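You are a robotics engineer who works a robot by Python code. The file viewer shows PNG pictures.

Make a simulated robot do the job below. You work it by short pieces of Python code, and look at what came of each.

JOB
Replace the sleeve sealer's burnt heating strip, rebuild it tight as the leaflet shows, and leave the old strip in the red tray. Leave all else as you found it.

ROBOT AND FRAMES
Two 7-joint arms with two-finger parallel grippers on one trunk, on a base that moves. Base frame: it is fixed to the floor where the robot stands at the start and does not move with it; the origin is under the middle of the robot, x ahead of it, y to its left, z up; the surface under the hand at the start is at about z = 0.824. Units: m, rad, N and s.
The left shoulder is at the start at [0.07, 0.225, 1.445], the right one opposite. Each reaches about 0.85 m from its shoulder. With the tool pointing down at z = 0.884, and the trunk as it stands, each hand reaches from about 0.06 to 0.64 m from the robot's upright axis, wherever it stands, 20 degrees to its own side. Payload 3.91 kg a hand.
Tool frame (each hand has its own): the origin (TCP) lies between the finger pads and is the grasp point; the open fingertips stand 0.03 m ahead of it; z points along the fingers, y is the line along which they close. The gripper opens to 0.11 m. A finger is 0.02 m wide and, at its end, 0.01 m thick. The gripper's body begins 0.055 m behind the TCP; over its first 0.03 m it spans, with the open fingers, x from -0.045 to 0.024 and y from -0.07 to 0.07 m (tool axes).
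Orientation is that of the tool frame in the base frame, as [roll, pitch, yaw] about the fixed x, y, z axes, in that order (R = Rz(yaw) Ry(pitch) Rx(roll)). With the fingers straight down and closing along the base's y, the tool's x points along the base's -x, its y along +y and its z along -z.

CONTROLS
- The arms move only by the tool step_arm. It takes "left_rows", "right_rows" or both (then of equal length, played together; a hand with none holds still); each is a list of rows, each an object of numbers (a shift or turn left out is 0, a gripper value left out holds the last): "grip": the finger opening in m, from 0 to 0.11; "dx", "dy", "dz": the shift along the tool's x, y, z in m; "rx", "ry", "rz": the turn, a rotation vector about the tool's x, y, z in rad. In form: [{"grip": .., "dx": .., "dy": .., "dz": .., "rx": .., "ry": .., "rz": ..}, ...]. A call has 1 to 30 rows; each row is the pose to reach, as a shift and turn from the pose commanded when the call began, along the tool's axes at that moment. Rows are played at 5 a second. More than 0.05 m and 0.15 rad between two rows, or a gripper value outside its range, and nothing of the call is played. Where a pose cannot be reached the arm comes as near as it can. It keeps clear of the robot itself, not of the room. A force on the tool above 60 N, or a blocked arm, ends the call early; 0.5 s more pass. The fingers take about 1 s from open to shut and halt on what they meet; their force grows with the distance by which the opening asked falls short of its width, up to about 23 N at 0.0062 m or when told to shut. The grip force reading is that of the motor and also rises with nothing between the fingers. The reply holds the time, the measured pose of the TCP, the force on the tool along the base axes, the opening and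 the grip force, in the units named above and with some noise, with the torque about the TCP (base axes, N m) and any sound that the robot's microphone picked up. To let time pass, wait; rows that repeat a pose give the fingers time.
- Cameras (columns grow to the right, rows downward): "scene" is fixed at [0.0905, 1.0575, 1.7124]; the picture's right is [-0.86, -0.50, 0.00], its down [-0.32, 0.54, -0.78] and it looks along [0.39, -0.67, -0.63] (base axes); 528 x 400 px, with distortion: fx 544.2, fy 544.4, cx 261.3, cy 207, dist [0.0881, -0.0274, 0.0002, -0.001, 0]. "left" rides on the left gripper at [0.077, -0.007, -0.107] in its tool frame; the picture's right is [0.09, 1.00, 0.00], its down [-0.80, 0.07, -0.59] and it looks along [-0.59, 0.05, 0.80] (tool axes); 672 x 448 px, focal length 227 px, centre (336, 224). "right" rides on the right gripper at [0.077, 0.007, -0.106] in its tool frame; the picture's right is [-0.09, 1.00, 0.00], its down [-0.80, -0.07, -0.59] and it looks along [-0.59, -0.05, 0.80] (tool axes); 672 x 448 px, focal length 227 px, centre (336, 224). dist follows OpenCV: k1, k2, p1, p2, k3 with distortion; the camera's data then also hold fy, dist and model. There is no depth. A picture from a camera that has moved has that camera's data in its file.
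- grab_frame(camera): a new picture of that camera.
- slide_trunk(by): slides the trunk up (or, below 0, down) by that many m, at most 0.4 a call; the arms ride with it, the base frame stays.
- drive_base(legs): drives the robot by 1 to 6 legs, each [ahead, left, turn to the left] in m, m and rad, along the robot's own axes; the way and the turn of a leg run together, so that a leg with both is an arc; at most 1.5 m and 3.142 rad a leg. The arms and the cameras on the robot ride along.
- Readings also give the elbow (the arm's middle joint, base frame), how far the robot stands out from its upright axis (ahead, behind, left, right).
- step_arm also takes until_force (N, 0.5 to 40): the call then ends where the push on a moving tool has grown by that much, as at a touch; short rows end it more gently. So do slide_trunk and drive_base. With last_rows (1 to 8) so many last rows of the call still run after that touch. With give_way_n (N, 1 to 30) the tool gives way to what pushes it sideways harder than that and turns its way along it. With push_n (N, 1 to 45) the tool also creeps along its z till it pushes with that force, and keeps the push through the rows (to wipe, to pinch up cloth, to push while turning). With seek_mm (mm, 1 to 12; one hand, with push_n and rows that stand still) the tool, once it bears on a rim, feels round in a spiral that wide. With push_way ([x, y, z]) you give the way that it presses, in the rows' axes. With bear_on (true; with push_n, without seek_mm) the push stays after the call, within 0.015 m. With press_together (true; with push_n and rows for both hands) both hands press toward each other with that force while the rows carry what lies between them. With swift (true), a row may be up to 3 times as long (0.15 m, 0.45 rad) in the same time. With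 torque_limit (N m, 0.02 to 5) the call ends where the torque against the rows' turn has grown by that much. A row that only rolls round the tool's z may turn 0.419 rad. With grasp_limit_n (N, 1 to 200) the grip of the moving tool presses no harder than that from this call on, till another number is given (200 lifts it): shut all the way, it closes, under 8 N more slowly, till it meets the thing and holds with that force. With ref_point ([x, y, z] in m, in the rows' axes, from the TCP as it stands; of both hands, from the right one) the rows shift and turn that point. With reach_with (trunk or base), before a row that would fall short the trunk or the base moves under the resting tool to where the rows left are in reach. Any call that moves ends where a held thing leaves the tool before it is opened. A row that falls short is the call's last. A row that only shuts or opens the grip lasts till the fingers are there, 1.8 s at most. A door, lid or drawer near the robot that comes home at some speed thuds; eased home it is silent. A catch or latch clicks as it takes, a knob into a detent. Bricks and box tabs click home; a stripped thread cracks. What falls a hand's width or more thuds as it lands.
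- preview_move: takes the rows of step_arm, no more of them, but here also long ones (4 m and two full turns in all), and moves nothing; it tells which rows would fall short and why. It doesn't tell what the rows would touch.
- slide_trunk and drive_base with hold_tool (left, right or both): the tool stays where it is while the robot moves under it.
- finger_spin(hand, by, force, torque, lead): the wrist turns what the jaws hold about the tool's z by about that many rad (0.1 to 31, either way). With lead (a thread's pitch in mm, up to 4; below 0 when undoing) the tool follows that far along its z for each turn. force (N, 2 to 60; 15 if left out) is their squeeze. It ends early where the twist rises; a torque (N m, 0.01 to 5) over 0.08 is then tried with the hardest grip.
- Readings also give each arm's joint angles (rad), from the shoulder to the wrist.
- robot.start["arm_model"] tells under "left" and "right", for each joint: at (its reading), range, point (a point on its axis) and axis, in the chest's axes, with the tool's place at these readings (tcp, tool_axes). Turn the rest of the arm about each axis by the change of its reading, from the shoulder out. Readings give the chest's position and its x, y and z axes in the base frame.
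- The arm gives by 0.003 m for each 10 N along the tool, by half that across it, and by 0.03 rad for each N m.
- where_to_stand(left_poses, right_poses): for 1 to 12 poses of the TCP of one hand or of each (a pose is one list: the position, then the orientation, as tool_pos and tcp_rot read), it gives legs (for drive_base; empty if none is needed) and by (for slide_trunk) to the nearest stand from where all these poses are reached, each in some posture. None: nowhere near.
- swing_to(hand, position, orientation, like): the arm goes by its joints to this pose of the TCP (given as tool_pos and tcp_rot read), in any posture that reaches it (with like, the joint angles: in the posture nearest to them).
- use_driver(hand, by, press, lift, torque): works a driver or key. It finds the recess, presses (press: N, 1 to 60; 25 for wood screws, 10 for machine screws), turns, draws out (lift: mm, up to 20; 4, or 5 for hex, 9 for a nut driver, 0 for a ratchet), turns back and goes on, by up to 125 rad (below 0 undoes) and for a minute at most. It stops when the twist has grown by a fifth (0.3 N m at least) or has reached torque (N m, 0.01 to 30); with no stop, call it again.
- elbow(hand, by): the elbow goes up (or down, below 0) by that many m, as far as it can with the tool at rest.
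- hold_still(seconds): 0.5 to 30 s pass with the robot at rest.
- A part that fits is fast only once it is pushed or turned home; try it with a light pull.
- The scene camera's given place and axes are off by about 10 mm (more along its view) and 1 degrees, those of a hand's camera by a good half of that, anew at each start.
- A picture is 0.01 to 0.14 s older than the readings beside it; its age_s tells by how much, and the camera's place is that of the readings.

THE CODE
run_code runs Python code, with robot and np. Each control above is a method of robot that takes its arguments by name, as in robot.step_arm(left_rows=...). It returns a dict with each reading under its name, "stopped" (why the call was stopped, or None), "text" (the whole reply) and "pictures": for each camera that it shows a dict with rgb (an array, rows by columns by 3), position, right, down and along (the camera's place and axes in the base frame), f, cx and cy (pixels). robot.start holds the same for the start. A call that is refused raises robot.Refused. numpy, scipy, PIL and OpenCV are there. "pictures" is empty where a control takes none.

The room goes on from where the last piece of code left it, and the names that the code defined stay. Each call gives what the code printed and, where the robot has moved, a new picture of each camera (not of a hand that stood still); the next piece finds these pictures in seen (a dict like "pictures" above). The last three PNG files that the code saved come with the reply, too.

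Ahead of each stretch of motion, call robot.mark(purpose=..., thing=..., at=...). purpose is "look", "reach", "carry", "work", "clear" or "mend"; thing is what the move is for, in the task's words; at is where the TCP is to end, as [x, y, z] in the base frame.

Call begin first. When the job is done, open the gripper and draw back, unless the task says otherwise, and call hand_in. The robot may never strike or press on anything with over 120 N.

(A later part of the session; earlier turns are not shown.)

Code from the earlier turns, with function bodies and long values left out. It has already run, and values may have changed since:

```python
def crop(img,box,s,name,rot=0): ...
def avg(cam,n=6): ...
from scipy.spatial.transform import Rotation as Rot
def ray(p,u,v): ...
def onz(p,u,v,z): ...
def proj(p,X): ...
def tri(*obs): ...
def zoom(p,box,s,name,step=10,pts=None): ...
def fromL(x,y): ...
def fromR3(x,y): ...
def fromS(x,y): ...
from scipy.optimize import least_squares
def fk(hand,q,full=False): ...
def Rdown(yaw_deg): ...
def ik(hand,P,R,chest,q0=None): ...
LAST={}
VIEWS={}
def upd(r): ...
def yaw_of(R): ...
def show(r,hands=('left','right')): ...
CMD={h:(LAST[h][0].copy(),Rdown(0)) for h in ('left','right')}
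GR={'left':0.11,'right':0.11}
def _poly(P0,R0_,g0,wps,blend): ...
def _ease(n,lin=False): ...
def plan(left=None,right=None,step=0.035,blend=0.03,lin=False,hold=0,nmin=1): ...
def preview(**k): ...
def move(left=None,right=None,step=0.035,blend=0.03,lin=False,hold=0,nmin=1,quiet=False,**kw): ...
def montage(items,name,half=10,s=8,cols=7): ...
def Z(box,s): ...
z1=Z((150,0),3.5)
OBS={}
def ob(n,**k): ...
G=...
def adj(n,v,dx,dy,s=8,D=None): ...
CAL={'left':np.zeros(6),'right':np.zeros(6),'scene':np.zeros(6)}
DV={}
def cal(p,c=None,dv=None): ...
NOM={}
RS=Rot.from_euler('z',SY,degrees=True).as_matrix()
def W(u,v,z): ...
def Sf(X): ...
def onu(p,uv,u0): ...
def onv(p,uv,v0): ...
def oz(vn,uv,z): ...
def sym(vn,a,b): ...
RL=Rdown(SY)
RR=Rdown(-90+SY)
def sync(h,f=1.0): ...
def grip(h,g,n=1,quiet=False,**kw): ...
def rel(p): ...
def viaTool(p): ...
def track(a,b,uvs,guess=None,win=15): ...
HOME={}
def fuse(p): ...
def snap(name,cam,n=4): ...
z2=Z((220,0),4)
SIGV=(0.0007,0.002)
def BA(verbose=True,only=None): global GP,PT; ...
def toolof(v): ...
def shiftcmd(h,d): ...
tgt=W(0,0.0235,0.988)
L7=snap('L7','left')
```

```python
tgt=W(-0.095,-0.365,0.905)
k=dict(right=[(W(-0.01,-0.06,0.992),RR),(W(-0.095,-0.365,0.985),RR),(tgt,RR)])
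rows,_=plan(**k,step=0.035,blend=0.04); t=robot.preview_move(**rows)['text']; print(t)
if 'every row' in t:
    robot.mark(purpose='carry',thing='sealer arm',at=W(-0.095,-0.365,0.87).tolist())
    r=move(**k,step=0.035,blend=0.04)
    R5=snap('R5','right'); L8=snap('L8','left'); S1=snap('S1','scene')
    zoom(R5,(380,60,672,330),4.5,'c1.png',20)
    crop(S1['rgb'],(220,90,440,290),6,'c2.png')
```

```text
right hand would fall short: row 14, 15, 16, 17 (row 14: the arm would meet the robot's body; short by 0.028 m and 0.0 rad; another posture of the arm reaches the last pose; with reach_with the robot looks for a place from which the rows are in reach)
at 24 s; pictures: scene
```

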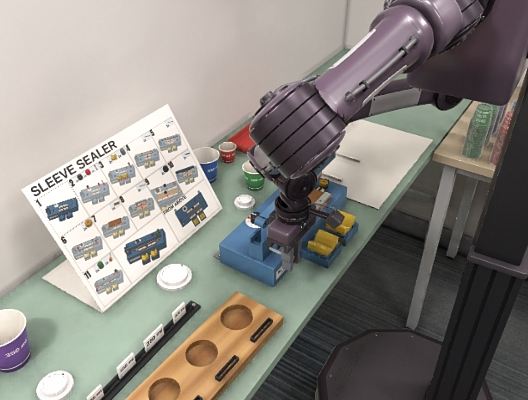

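```python
def pv(**k):
    kk={a:b for a,b in k.items() if a in('step','blend')}
    rows,_=plan(k.get('left'),k.get('right'),**kk); return robot.preview_move(**rows)['text']
for u,v in [(-0.095,-0.365),(-0.075,-0.365),(-0.055,-0.365),(-0.035,-0.365),(-0.095,-0.40),(0.05,-0.3),(0.133,-0.33),(0.29,-0.33)]:
    print(u,v,pv(right=[(W(-0.01,-0.06,0.992),RR),(W(u,v,0.985),RR),(W(u,v,0.87),RR)],blend=0.04)[:170])
for u,v in [(-0.095,-0.365),(-0.075,-0.365)]:
    print('low',u,v,pv(right=[(W(-0.01,-0.06,0.992),RR),(W(-0.03,-0.26,0.985),RR),(W(-0.05,v,0.93),RR),(W(u,v,0.90),RR),(W(u,v,0.87),RR)],blend=0.04)[:170])
rows,end=plan(right=[(W(-0.01,-0.06,0.992),RR),(W(-0.095,-0.365,0.985),RR),(W(-0.095,-0.365,0.905),RR)],blend=0.04)
q=np.array(LAST['r']['right_joint angles']); ch=np.array(LAST['r']['chest position'])
for i,rw in enumerate(rows['right_rows']):
    p=CMD['right'][0]+CMD['right'][1]@np.array([rw['dx'],rw['dy'],rw['dz']]); q,e,_=ik('right',p,RR,ch,q); print(i+1,Sf(p),q.round(2),(fk('right',q,True)[2][3]+ch).round(3))
```

```text
-0.095 -0.365 right hand would fall short: row 14, 15, 16, 17, 18 (row 14: the arm would meet the robot's body; short by 0.03 m and 0.0 rad; another posture of the arm reaches the last
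-0.075 -0.365 right hand would fall short: row 14, 15, 16, 17, 18 (row 14: the arm would meet the robot's body; short by 0.021 m and 0.0 rad; another posture of the arm reaches the las
-0.055 -0.365 right hand would fall short: row 14, 15, 16, 17, 18 (row 14: the arm would meet the robot's body; short by 0.008 m and 0.0 rad; another posture of the arm reaches the las
-0.035 -0.365 every row is in reach
-0.095 -0.4 right hand would fall short: row 14, 15, 16, 17, 18, 19 (row 14: the arm would meet the robot's body; short by 0.01 m and 0.0 rad; another posture of the arm reaches the 
0.05 -0.3 every row is in reach
0.133 -0.33 every row is in reach
0.29 -0.33 every row is in reach
low -0.095 -0.365 every row is in reach
low -0.075 -0.365 every row is in reach
1 [-0.001   0.0151  0.9884] [ 0.11 -0.09 -0.97  1.56  0.33 -1.7   2.27] [ 0.311 -0.15   1.153]
2 [-0.003  -0.0017  0.9892] [ 0.08 -0.04 -0.96  1.62  0.33 -1.71  2.26] [ 0.304 -0.163  1.151]
3 [-0.0061 -0.0268  0.9904] [ 0.04  0.02 -0.93  1.7   0.33 -1.72  2.23] [ 0.292 -0.182  1.148]
4 [-0.0116 -0.0602  0.9913] [-0.02  0.1  -0.89  1.8   0.33 -1.73  2.2 ] [ 0.275 -0.206  1.147]
5 [-0.0193 -0.0931  0.9912] [-0.09  0.17 -0.84  1.89  0.33 -1.72  2.15] [ 0.254 -0.228  1.149]
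6 [-0.0283 -0.1257  0.9905] [-0.17  0.23 -0.78  1.98  0.33 -1.71  2.1 ] [ 0.231 -0.248  1.154]
7 [-0.0374 -0.1583  0.9897] [-0.27  0.28 -0.7   2.05  0.34 -1.68  2.03] [ 0.205 -0.263  1.162]
8 [-0.0465 -0.1908  0.989 ] [-0.37  0.31 -0.6   2.12  0.34 -1.65  1.95] [ 0.177 -0.272  1.172]
9 [-0.0555 -0.2234  0.9882] [-0.49  0.3  -0.48  2.17  0.35 -1.61  1.84] [ 0.147 -0.272  1.183]
10 [-0.0646 -0.256   0.9875] [-0.6   0.25 -0.35  2.22  0.34 -1.58  1.72] [ 0.117 -0.262  1.196]
11 [-0.0737 -0.2885  0.9868] [-0.7   0.16 -0.2   2.25  0.32 -1.54  1.56] [ 0.091 -0.237  1.207]
12 [-0.0828 -0.3211  0.986 ] [-0.77  0.03 -0.05  2.28  0.29 -1.51  1.39] [ 0.074 -0.2    1.217]
13 [-0.0914 -0.3521  0.9779] [-0.78 -0.13  0.11  2.26  0.24 -1.48  1.22] [ 0.072 -0.154  1.221]
14 [-0.0949 -0.3648  0.9481] [-0.74 -0.23  0.2   2.17  0.19 -1.4   1.14] [ 0.083 -0.129  1.218]
15 [-0.095  -0.365   0.9253] [-0.72 -0.25  0.22  2.1   0.18 -1.35  1.13] [ 0.09  -0.124  1.214]
16 [-0.095  -0.365   0.9109] [-0.7  -0.26  0.23  2.05  0.17 -1.31  1.13] [ 0.095 -0.121  1.211]
17 [-0.095 -0.365  0.905] [-0.69 -0.26  0.24  2.03  0.16 -1.3   1.12] [ 0.097 -0.12   1.21 ]
at 24 s; pictures: scene
```

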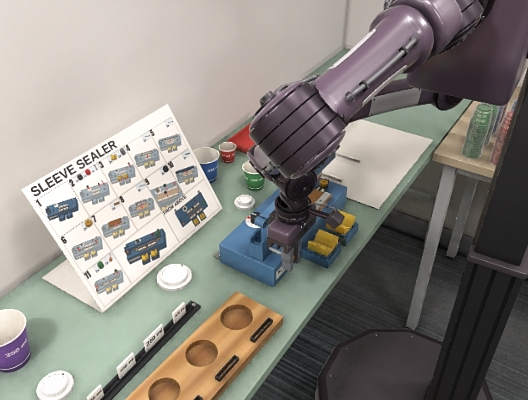

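```python
tgt=W(-0.085,-0.365,0.893)
k=dict(right=[(W(-0.005,-0.06,0.992),RR),(W(-0.025,-0.26,0.985),RR),(W(-0.05,-0.365,0.93),RR),(W(-0.085,-0.365,0.91),RR),(tgt,RR)])
t=pv(**k,step=0.035,blend=0.04); print(t)
if 'every row' in t:
    robot.mark(purpose='carry',thing='sealer arm',at=W(-0.085,-0.365,0.87).tolist())
    r=move(**k,step=0.035,blend=0.04)
    R5=snap('R5','right'); L8=snap('L8','left'); S1=snap('S1','scene')
    zoom(R5,(380,0,672,300),4,'c1.png',20)
    crop(S1['rgb'],(220,90,440,290),6,'c2.png')
```

```text
every row is in reach
t 29.0 stopped: None
  right [ 0.4252 -0.2431  0.8936] yaw -93.31 zaxis [-0.001  0.003] F [-0.4, -0.1, -3.0] T [0.11, -0.03, 0.0] w 0.0213 gf 22.6 q [-0.68 -0.1   0.26  1.97 -0.3  -1.28  1.65]
  >> ["right joints allow a turn about the tool's z of: [0.349, -6.283]"]
   err mm [0.7 1.  0.6] deg [ 0.18  0.08 -0.01]
R5 T [-0.0844 -0.3642  0.8934] cmd [-0.085 -0.365  0.893] cam-cmd [0.7 0.5 0.2] read-cmd [0.7 1.  0.6]
L8 T [-0.0942  0.2053  0.951 ] cmd [-0.0953  0.2047  0.95  ] cam-cmd [ 1.4 -0.   1. ] read-cmd [0.8 1.1 1.1]
at 29 s; pictures: scene, right, c1.png, c2.png
```

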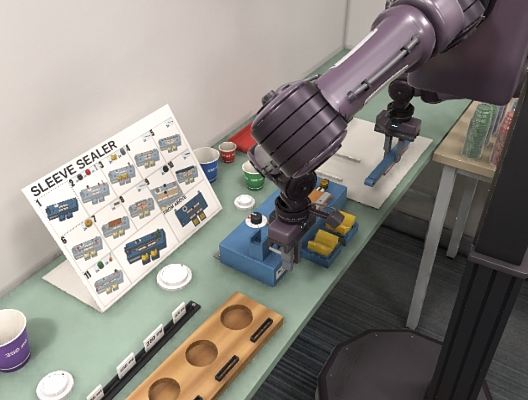

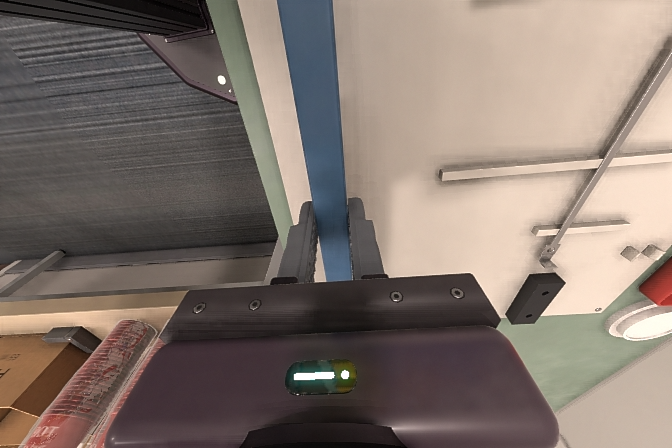

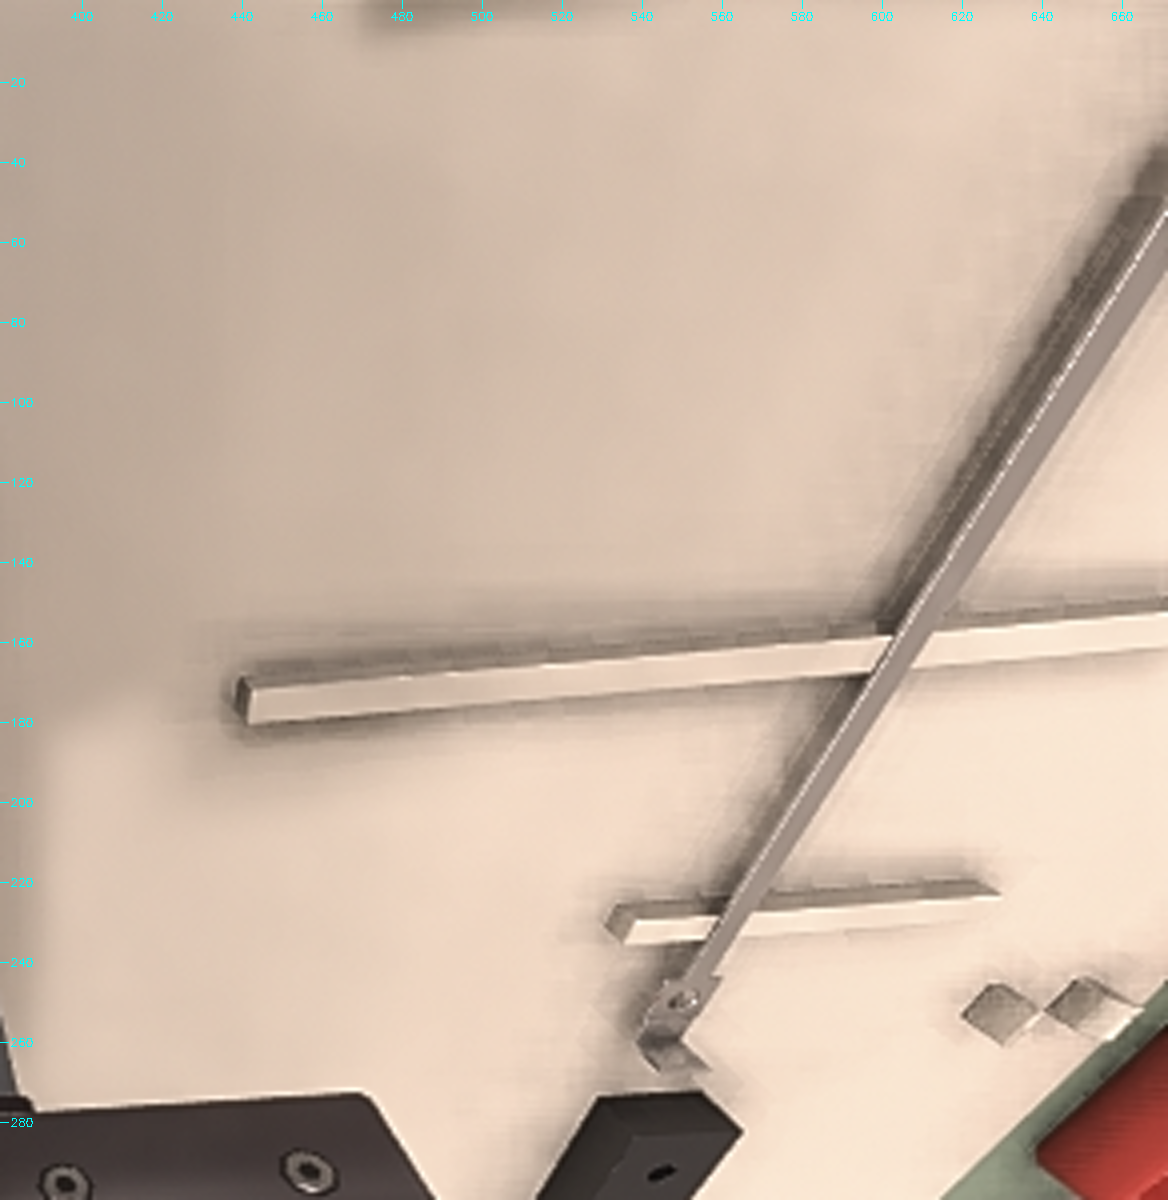

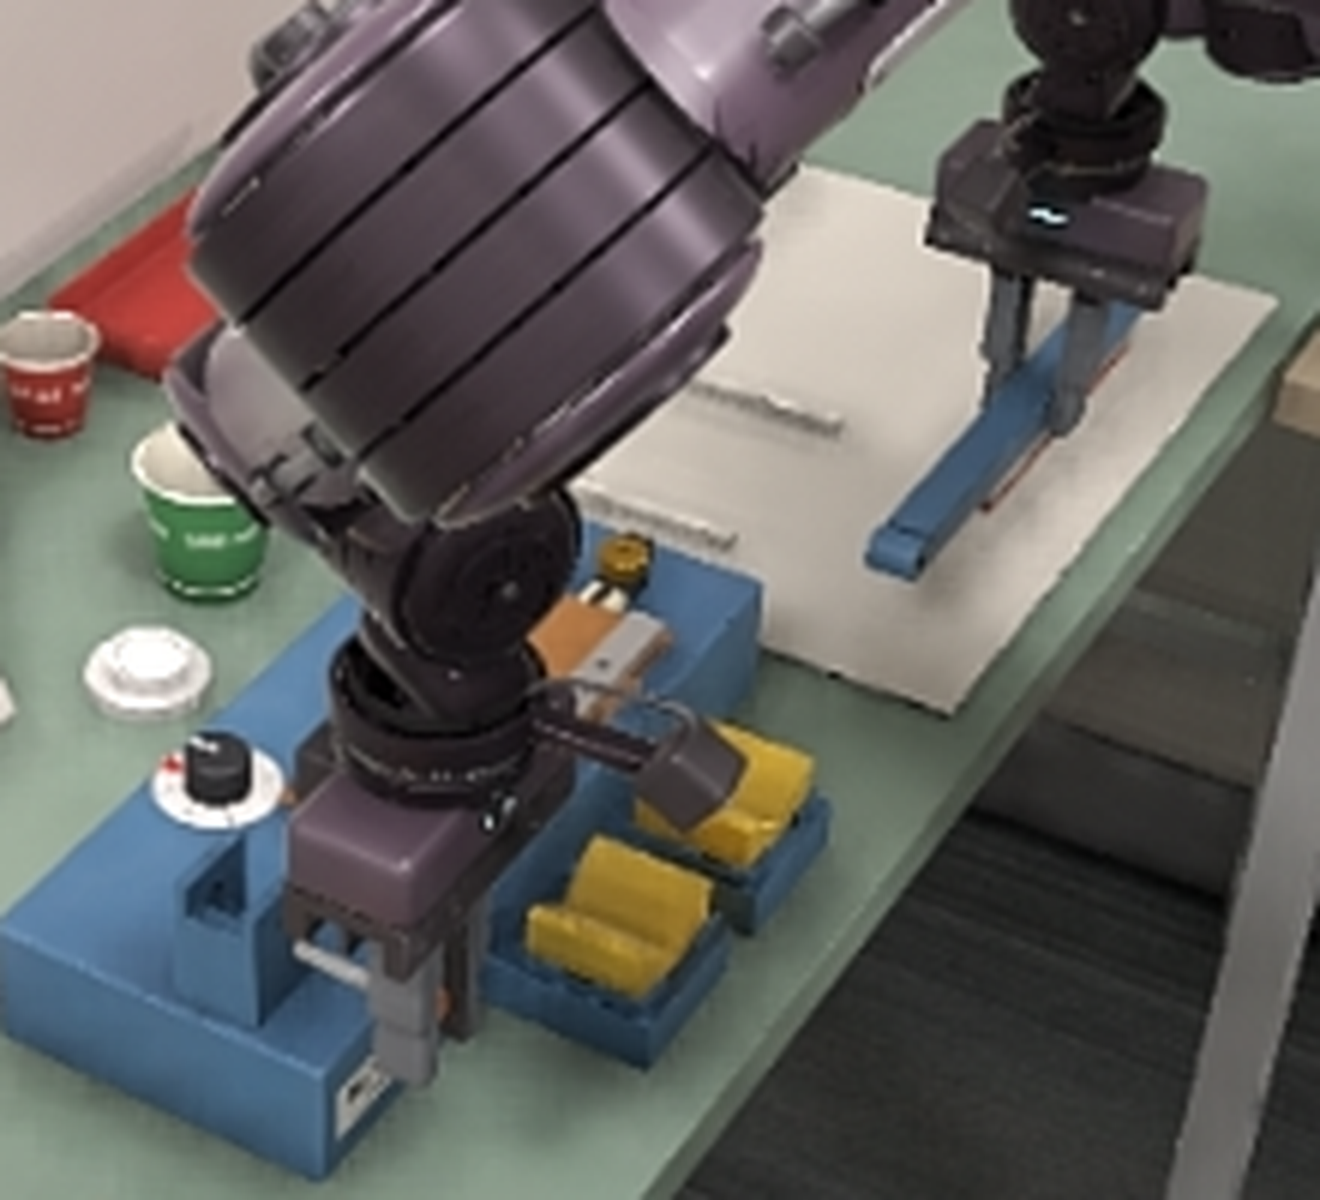

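```python
tgt=W(-0.085,-0.365,0.864)
r=move(right=[(tgt,RR)],step=0.003,until_force=3.5,lin=True)
R6=snap('R6','right')
crop(avg('scene')['rgb'],(340,110,440,200),10,'c2.png')
```

```text
t 31.4 stopped: stopped in row 9 (right hand): the force on the tool changed by as much as was asked; the commanded pose now lies on the row's line, as far along as the tool got
  right [ 0.4258 -0.2431  0.8709] yaw -93.31 zaxis [-0.001  0.003] F [-0.1, 0.0, -2.5] T [0.03, 0.0, 0.01] w 0.0213 gf 22.6 q [-0.66 -0.08  0.24  1.9  -0.27 -1.23  1.65]
  >> ["right joints allow a turn about the tool's z of: [0.349, -6.283]", "stopped in row 9 (right hand): the force on the tool changed by as much as was asked; the commanded pose now lies on the row's line, as far along as the tool got"]
   err mm [1.3 1.  6.9] deg [ 0.18  0.08 -0.01]
R6 T [-0.0839 -0.3648  0.8719] cmd [-0.0838 -0.3639  0.8709] cam-cmd [-0.4 -1.9  2. ] read-cmd [0. 0. 0.]
at 31 s; pictures: scene, right, c2.png
```

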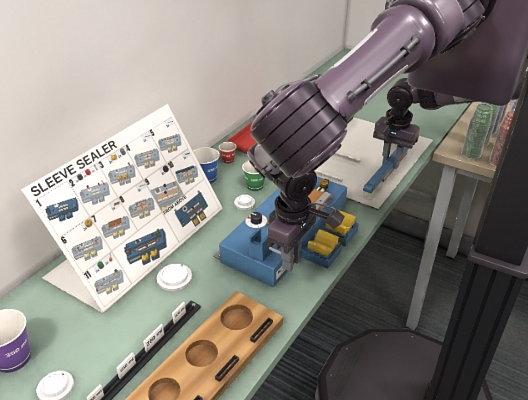

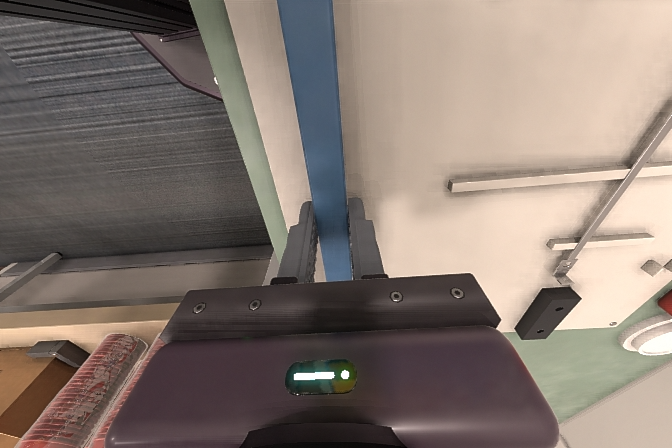

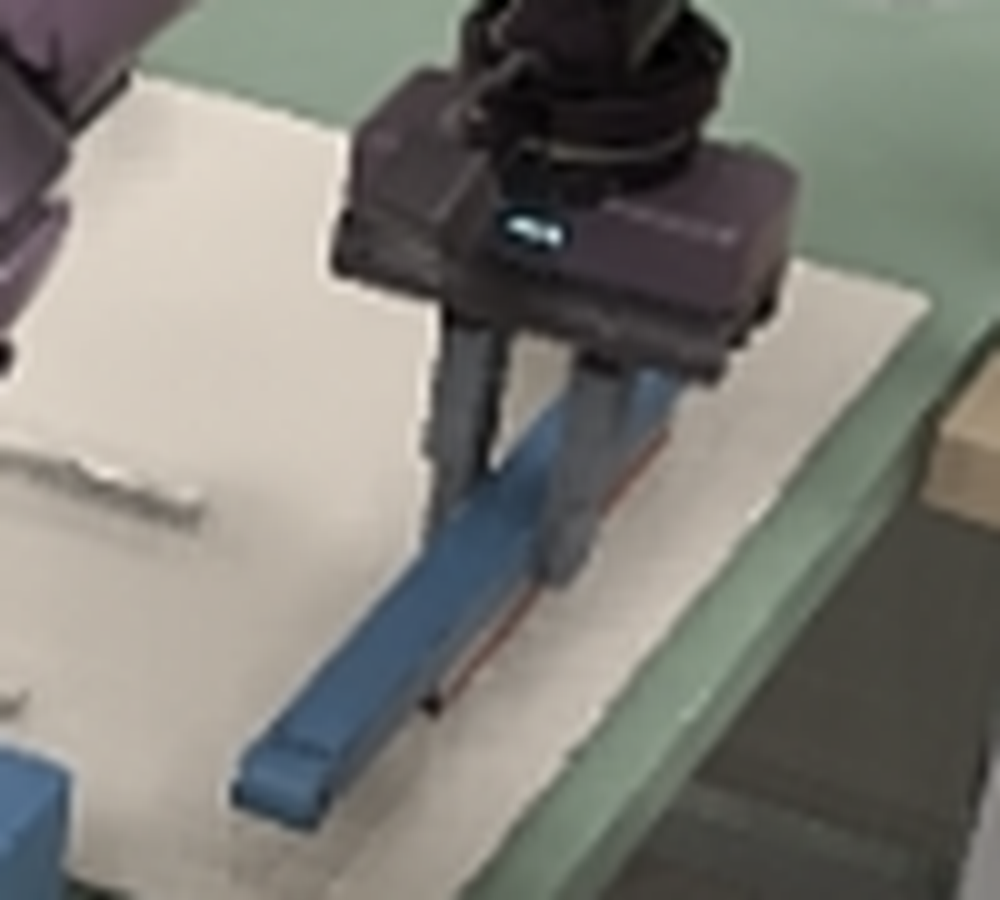

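```python
def move(left=None,right=None,step=0.035,blend=0.03,lin=False,hold=0,nmin=1,quiet=False,**kw):
    rows,end=plan(left,right,step,blend,lin,hold,nmin)
    start={h:CMD[h] for h in end}
    r=upd(robot.step_arm(**rows,**kw))
    for h,(P,R,g) in end.items():
        GR[h]=g
        if 'push_n' in kw or 'give_way_n' in kw: CMD[h]=(LAST[h][0].copy(),R)
        elif r['stopped']:
            P0,R0_=start[h]; pts=np.array([P0]+[P0+R0_@np.array([w['dx'],w['dy'],w['dz']]) for w in rows[h+'_rows']])
            dense=np.concatenate([np.linspace(a,b,50) for a,b in zip(pts[:-1],pts[1:])])
            CMD[h]=(dense[np.argmin(np.linalg.norm(dense-LAST[h][0],axis=1))],R if np.allclose(R,R0_,atol=0.02) else LAST[h][1].copy())
        else: CMD[h]=(P,R)
    if not quiet:
        show(r,list(end))
        for h,(P,R,g) in end.items(): print('   S',Sf(LAST[h][0]),'err mm',(RS.T@(LAST[h][0]-P)*1000).round(1),'deg',np.degrees(Rot.from_matrix(LAST[h][1]@R.T).as_rotvec()).round(2),'meanF',r.get(h+'_mean force'))
    return r
CMD['right']=(W(-0.085,-0.365,0.8707),RR)
PARK={'arm':W(-0.085,-0.365,0.870)}
robot.mark(purpose='clear',thing='sealer arm',at=PARK['arm'].tolist())
r=move(right=[(PARK['arm'],RR)],hold=1)
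r=grip('right',0.04)
R7=snap('R7','right'); crop(avg('scene')['rgb'],(340,110,440,200),10,'c2.png')
```

```text
t 31.8 stopped: None
  right [ 0.4256 -0.243   0.871 ] yaw -93.31 zaxis [-0.001  0.003] F [1.0, 0.0, -2.8] T [0.07, 0.01, 0.0] w 0.0213 gf 22.6 q [-0.66 -0.08  0.24  1.9  -0.27 -1.23  1.65]
  >> ["right joints allow a turn about the tool's z of: [0.349, -6.283]"]
   S [-0.084  -0.3638  0.871 ] err mm [1.  1.2 1. ] deg [ 0.18  0.08 -0.01] meanF None
t 32.6 stopped: None
  right [ 0.4259 -0.2435  0.872 ] yaw -93.31 zaxis [-0.001  0.003] F [-0.4, 0.6, 0.7] T [0.03, 0.0, -0.02] w 0.0392 gf 0.1 q [-0.66 -0.07  0.24  1.9  -0.27 -1.23  1.65]
  >> ["right joints allow a turn about the tool's z of: [0.349, -6.283]"]
R7 T [-0.0844 -0.3649  0.8718] cmd [-0.085 -0.365  0.87 ] cam-cmd [-0.1 -0.5  1.5] read-cmd [1.4 0.6 2. ]
at 33 s; pictures: scene, right, c2.png
```

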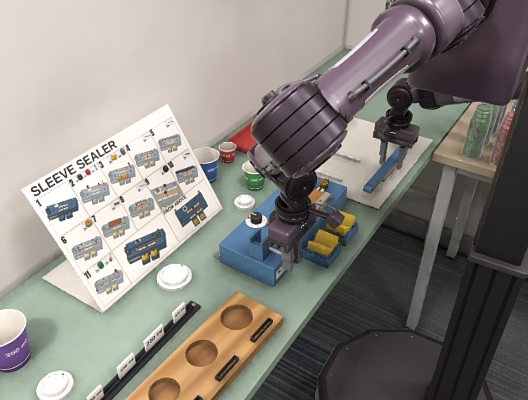

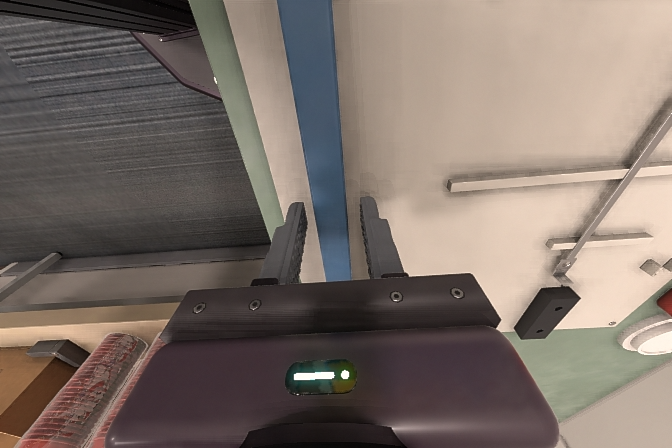

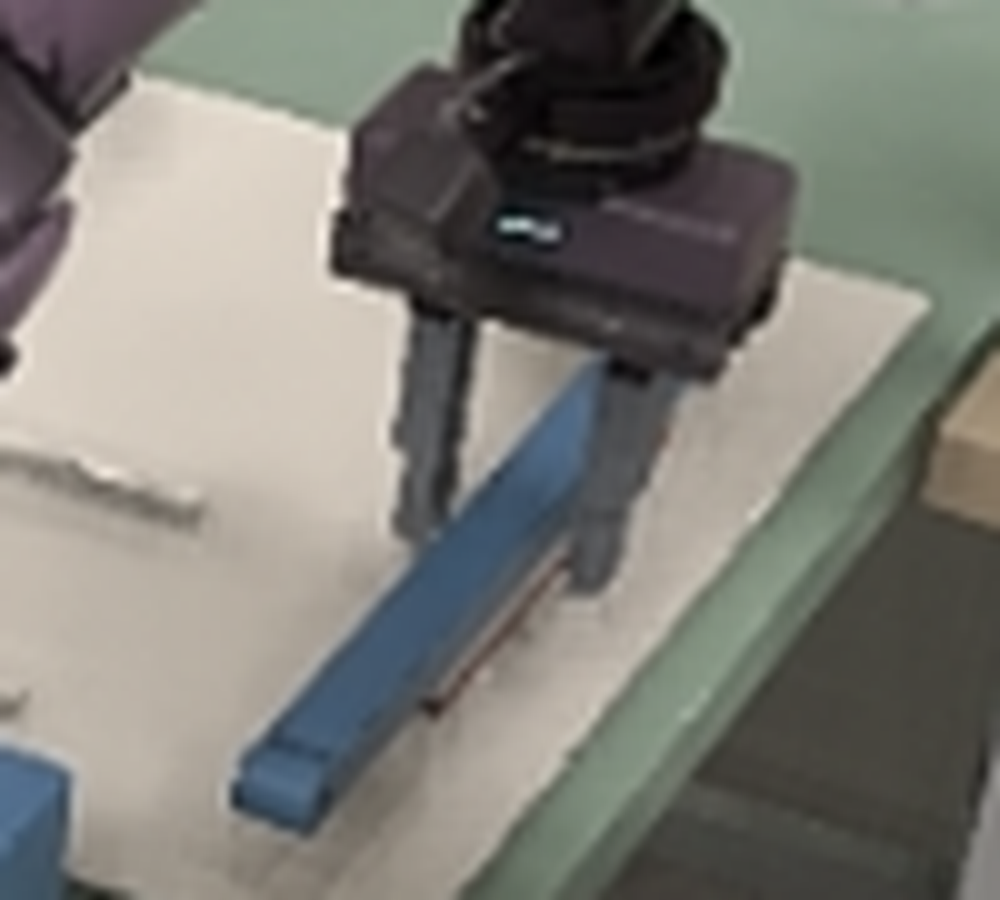

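```python
tgt=W(-0.0303,0,0.952)
k=dict(right=[(W(-0.085,-0.365,0.915),RR),(W(-0.04,-0.33,0.945),RR),(W(-0.025,-0.2,0.975),RR),(W(-0.0303,0,0.975),RR,0.034),(tgt,RR)])
t=pv(**k,step=0.035,blend=0.02); print(t)
if 'every row' in t:
    robot.mark(purpose='reach',thing='front black thumb nut',at=W(-0.0303,0,0.932).tolist())
    r=move(**k,step=0.035,blend=0.02)
    R8=snap('R8','right')
    zoom(R8,(250,20,450,290),4.5,'c1.png',20,pts=proj(cal('R8'),[PT[n] for n in ('FN','RN','FHL','FHR','bFL','bFL2','red','RHL')]))
```

```text
every row is in reach
t 37.0 stopped: None
  right [0.5016 0.1177 0.9544] yaw -93.48 zaxis [-0.005 -0.004] F [0.8, 0.2, 0.0] T [0.01, 0.0, -0.04] w 0.0337 gf 0.0 q [ 0.02 -0.02 -0.95  1.59  0.09 -1.62  2.49]
  >> ["right joints allow a turn about the tool's z of: [1.396, -2.443]"]
   S [-0.0289  0.0007  0.9544] err mm [1.4 0.7 2.4] deg [-0.21  0.28 -0.18] meanF None
R8 T [-0.0294  0.0007  0.9538] cmd [-0.0303 -0.      0.952 ] cam-cmd [0.4 0.8 1.3] read-cmd [1.4 0.6 2.4]
at 37 s; pictures: scene, right, c1.png
```

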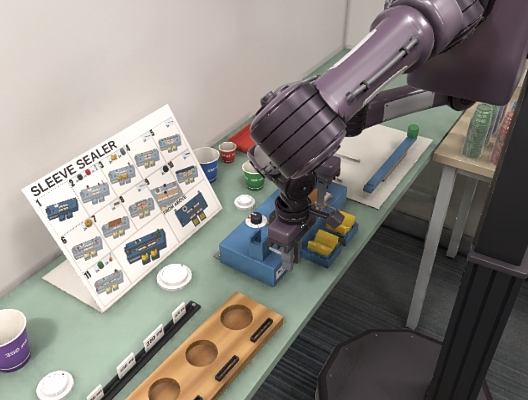

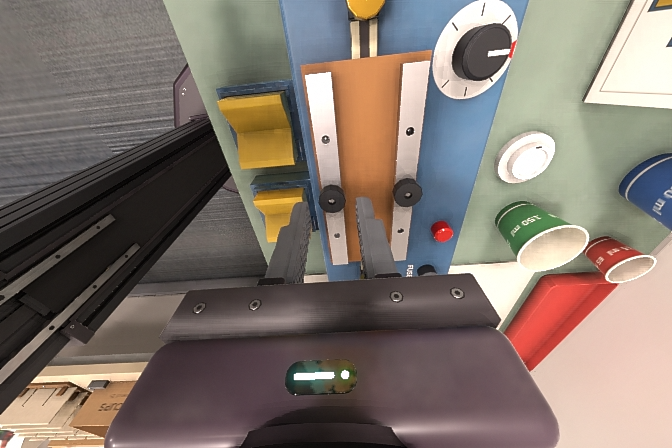

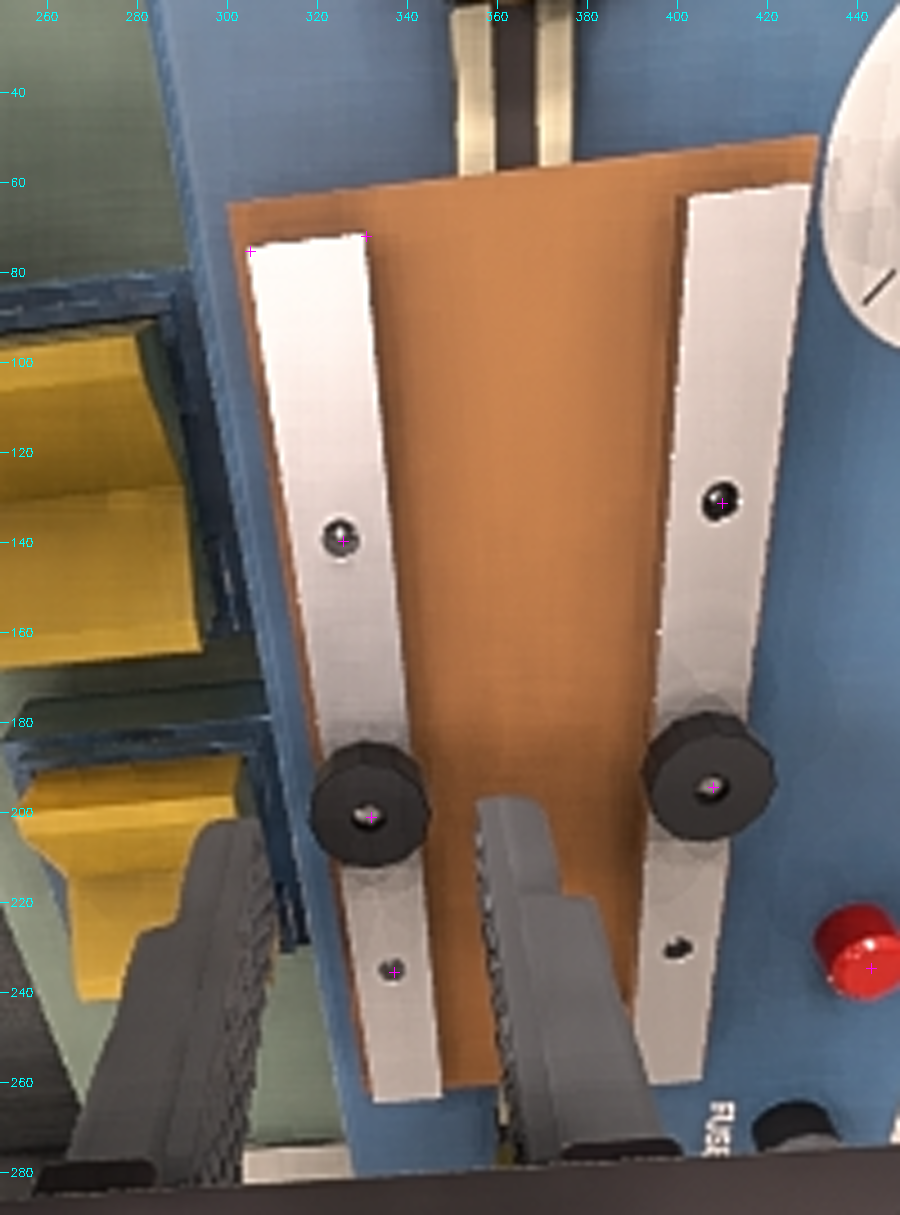

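```python
def resync(h,v,f=0.8):
    d=toolof(v)[0]-VIEWS[v]['cmd'][0]; CMD[h]=(CMD[h][0]+f*d,CMD[h][1])
resync('right','R8')
tgt=W(-0.0303,0,0.932)
r=move(right=[(tgt,RR,0.03)],step=0.008)
R9=snap('R9','right')
robot.mark(purpose='work',thing='front black thumb nut',at=tgt.tolist())
r=upd(robot.finger_spin(hand='right',by=-6.3,lead=-0.8,force=20,torque=0.8)); show(r,['right']); print(Sf(LAST['right'][0]))
print({k:v for k,v in r.items() if not k.startswith(('left','right','chest','text'))})
```

```text
t 38.3 stopped: None
  right [0.5015 0.1172 0.9325] yaw -93.48 zaxis [-0.004 -0.003] F [0.9, -0.4, -0.3] T [-0.02, 0.02, 0.01] w 0.0307 gf 0.1 q [ 0.01 -0.02 -0.95  1.53  0.09 -1.56  2.49]
  >> ["right joints allow a turn about the tool's z of: [1.222, -6.283]"]
   S [-0.029   0.0002  0.9325] err mm [1.3 0.2 0.5] deg [-0.16  0.22 -0.18] meanF None
R9 T [-0.0295 -0.0002  0.9325] cmd [-0.0303 -0.      0.932 ] cam-cmd [ 0.2 -0.6  0.6] read-cmd [1.3 0.1 0.5]
t 65.4 stopped: the grip shut on nothing
  right [0.5018 0.1176 0.9421] yaw -109.35 zaxis [-0.001 -0.004] F [0.8, 0.4, 0.6] T [0.04, -0.03, 0.0] w 0.0 gf 4.5 q [ 0.03 -0.04 -1.03  1.54  0.49 -1.58  2.45]
  >> ['fingers rolled: -2.88', 'strokes: 3', 'stopped: the grip shut on nothing']
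[-0.0287  0.0006  0.9421]
{'stopped': 'the grip shut on nothing', 'clock': 65.4, 'trunk travel left (down, up)': [-0.942, -0.002], 'robot x, y, heading': [0.2004, 0.0301, 0.002], 'stands out': [0.364, 0.265, 0.586, 0.286], 'fingers rolled': -2.88, 'strokes': 3, 'pictures': {}}
at 65 s; pictures: scene, right, left
```

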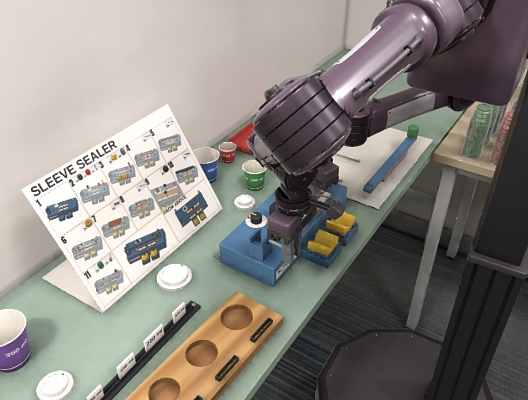

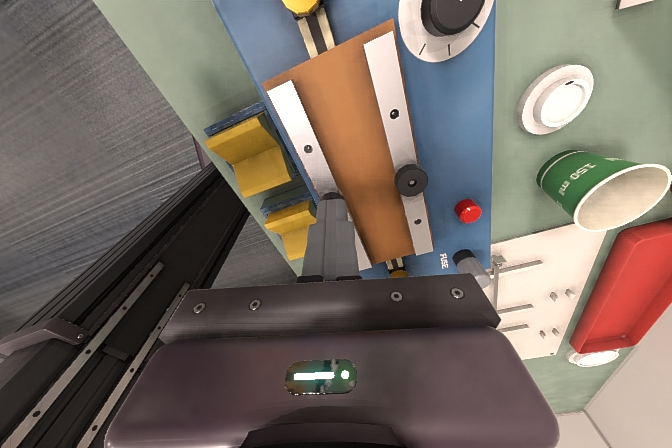

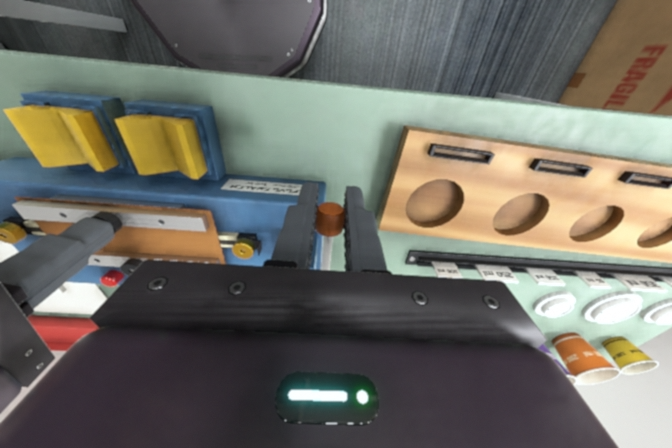

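```python
print(r['text']); print(Sf(LAST['left'][0]))
R10=snap('R10','right'); L9=snap('L9','left')
zoom(R10,(280,140,440,260),7,'c1.png',10); zoom(L9,(0,180,160,290),7,'c2.png',10)
crop(avg('scene')['rgb'],(270,160,350,240),12,'c3.png')
```

```text
clock: 65.4
left_tool_pos: [0.4478, 0.3264, 0.9719]
left_tcp_rot: [-3.138, -0.003, 3.085]
left_ft_force: [-0.4, -0.3, 0.8]
left_mean force: [-0.18, -0.27, -0.16]
left_torque: [0.0, -0.01, 0.01]
left_grip_width: 0.017
left_grasp_force: 23.0
left_joint angles: [0.841, 1.36, -1.689, 2.15, -0.888, -0.543, 2.119]
left_elbow: [0.3303, 0.548, 1.3931]
right_tool_pos: [0.5018, 0.1176, 0.9421]
right_tcp_rot: [3.141, 0.004, 1.233]
right_ft_force: [0.8, 0.4, 0.6]
right_mean force: [-0.02, -0.21, 0.1]
right_torque: [0.04, -0.03, 0.0]
right_grip_width: 0.0
right_grasp_force: 4.5
right_joint angles: [0.031, -0.035, -1.031, 1.536, 0.489, -1.585, 2.45]
right_elbow: [0.2891, -0.1668, 1.1506]
trunk travel left (down, up): [-0.942, -0.002]
robot x, y, heading: [0.2004, 0.0301, 0.002]
stands out: [0.364, 0.265, 0.586, 0.286]
chest position: [0.2009, 0.0344, 1.4471]
chest axes: [[1.0, -0.0015, -0.0022], [0.0015, 1.0, -0.002], [0.0022, 0.002, 1.0]]
fingers rolled: -2.88
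strokes: 3
stopped: the grip shut on nothing
[-0.0946  0.2059  0.9719]
R10 T [-0.0292  0.0006  0.9417] cmd [-0.0303 -0.      0.932 ] cam-cmd [0.7 0.6 9.3] read-cmd [ 1.6  0.5 10.1]
L9 T [-0.0935  0.2055  0.9717] cmd [-0.0953  0.2047  0.95  ] cam-cmd [ 2.9  0.2 21.5] read-cmd [ 0.7  1.2 21.9]
at 65 s; pictures: c1.png, c2.png, c3.png
```

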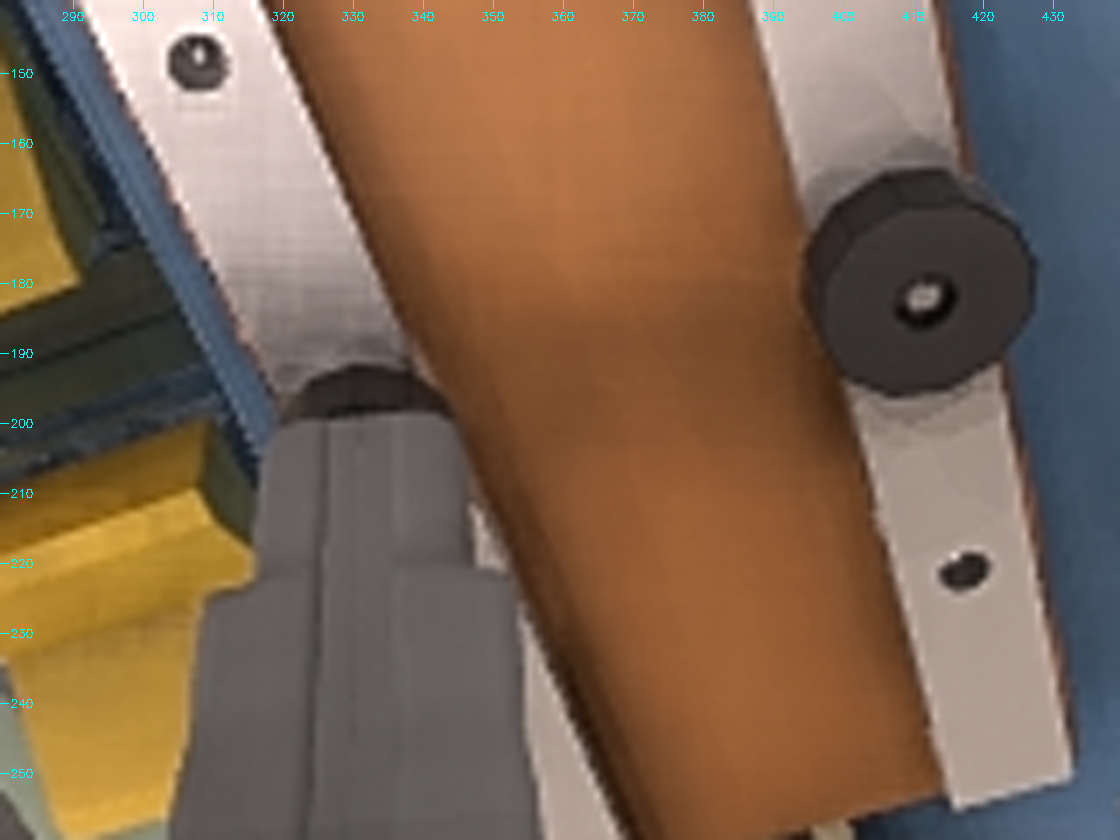

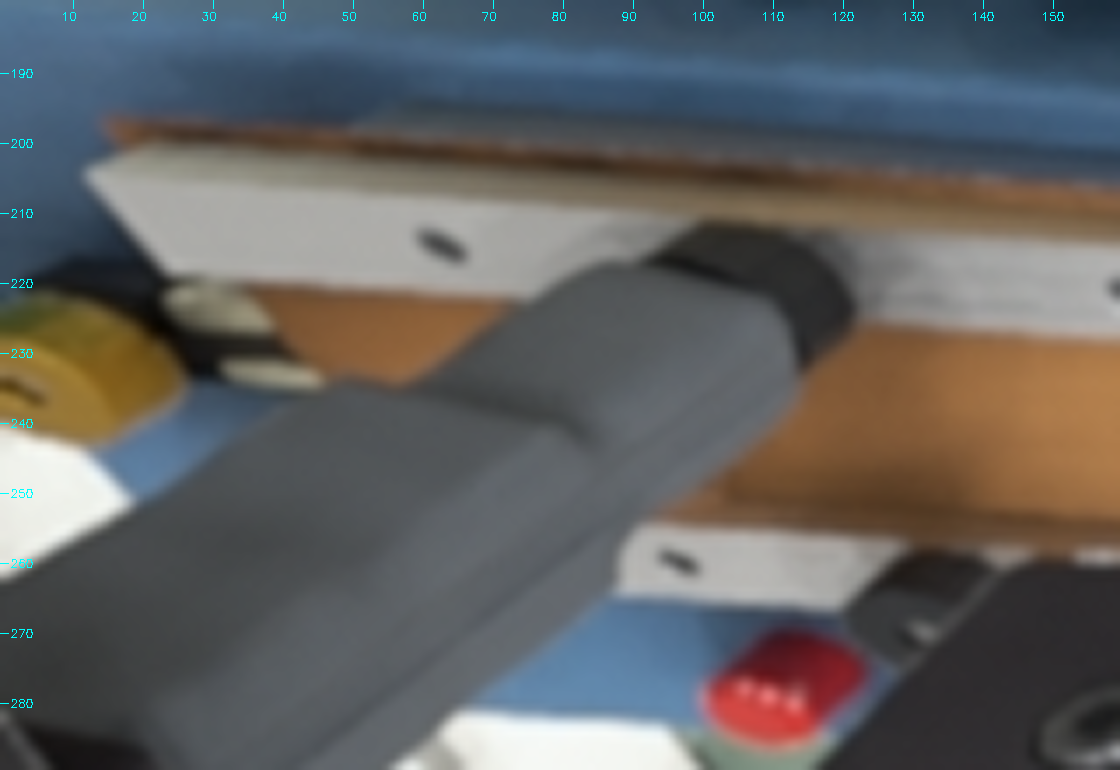

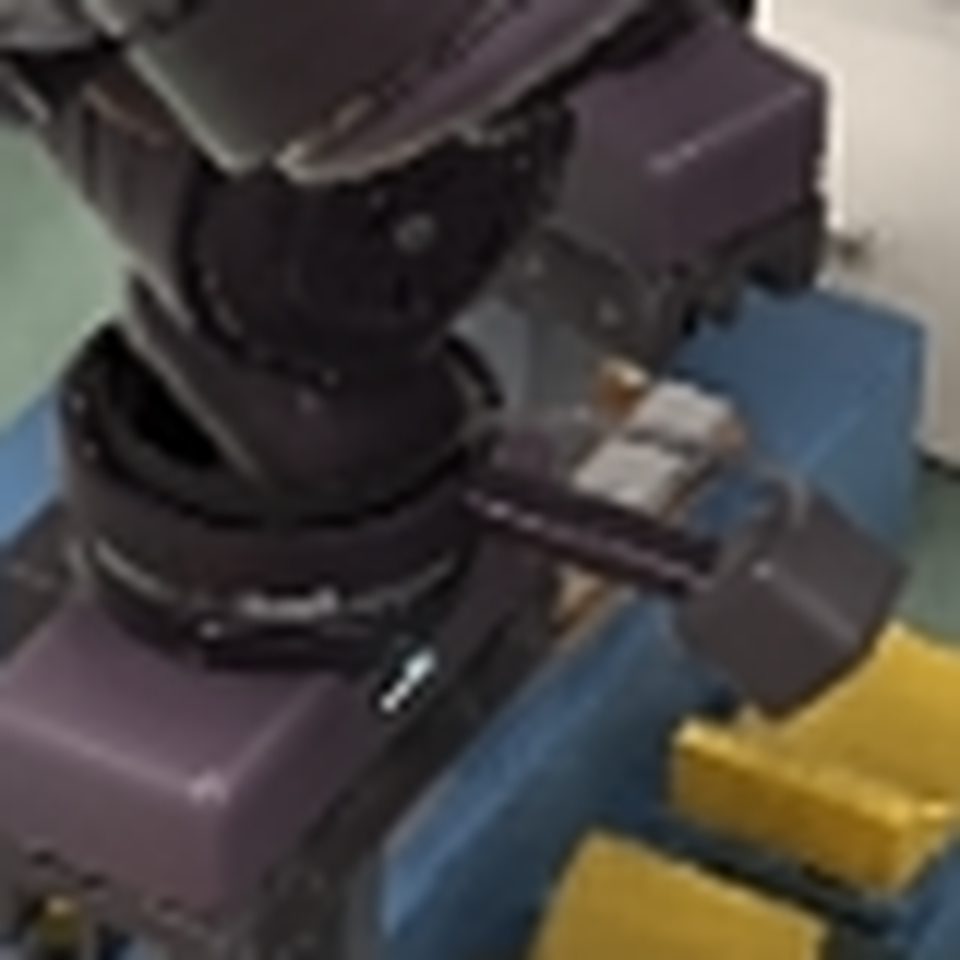

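```python
CMD['left']=(np.array([0.4478,0.3257,0.9715])-np.array([0.0003,0,0]),RL)
CMD['right']=(R10['T'][0].copy(),Rdown(-109.35)); GR['right']=0.0
def rollrows(a,step=0.4):
    n=max(2,int(np.ceil(abs(a)/step))+1); w=np.ones(n); w[0]=w[-1]=0.5
    return [{'rz':float(x)} for x in a*np.cumsum(w)/w.sum()]
for a in (-2,-3,-4,-5,0.5,1.0): print(a,robot.preview_move(right_rows=rollrows(a))['text'][:200])
robot.mark(purpose='mend',thing='front black thumb nut',at=W(-0.0303,0,0.9315).tolist())
r=grip('right',0.031)
r=move(right=[(W(-0.0303,0,0.9315),Rdown(-109.35))],step=0.005,until_force=6)
R11=snap('R11','right'); zoom(R11,(280,140,440,260),7,'c1.png',10,pts=proj(cal('R11'),[PT[n] for n in ('FN','RN','FHL')]))
```

```text
-2 every row is in reach
-3 every row is in reach
-4 every row is in reach
-5 every row is in reach
0.5 every row is in reach
1.0 every row is in reach
t 67.2 stopped: None
  right [0.5001 0.1181 0.9385] yaw -109.35 zaxis [-0.001 -0.006] F [-0.2, 0.1, -0.1] T [-0.02, 0.0, 0.02] w 0.0309 gf 0.0 q [ 0.03 -0.04 -1.03  1.53  0.49 -1.58  2.45]
  >> ["right joints allow a turn about the tool's z of: [1.047, -6.283]"]
t 68.3 stopped: None
  right [0.5001 0.1174 0.9295] yaw -109.35 zaxis [-0.001 -0.006] F [0.3, 0.4, 0.0] T [-0.01, -0.02, 0.0] w 0.0309 gf 0.0 q [ 0.02 -0.04 -1.02  1.5   0.48 -1.55  2.44]
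  >> ["right joints allow a turn about the tool's z of: [0.873, -6.283]"]
   S [-0.0304  0.0003  0.9295] err mm [-0.1  0.3 -2. ] deg [-0.34  0.08 -0.  ] meanF None
R11 T [-0.0307 -0.0001  0.9295] cmd [-0.0303 -0.      0.9315] cam-cmd [-0.7 -0.3 -2. ] read-cmd [-0.1  0.3 -2. ]
at 68 s; pictures: scene, right, c1.png
```

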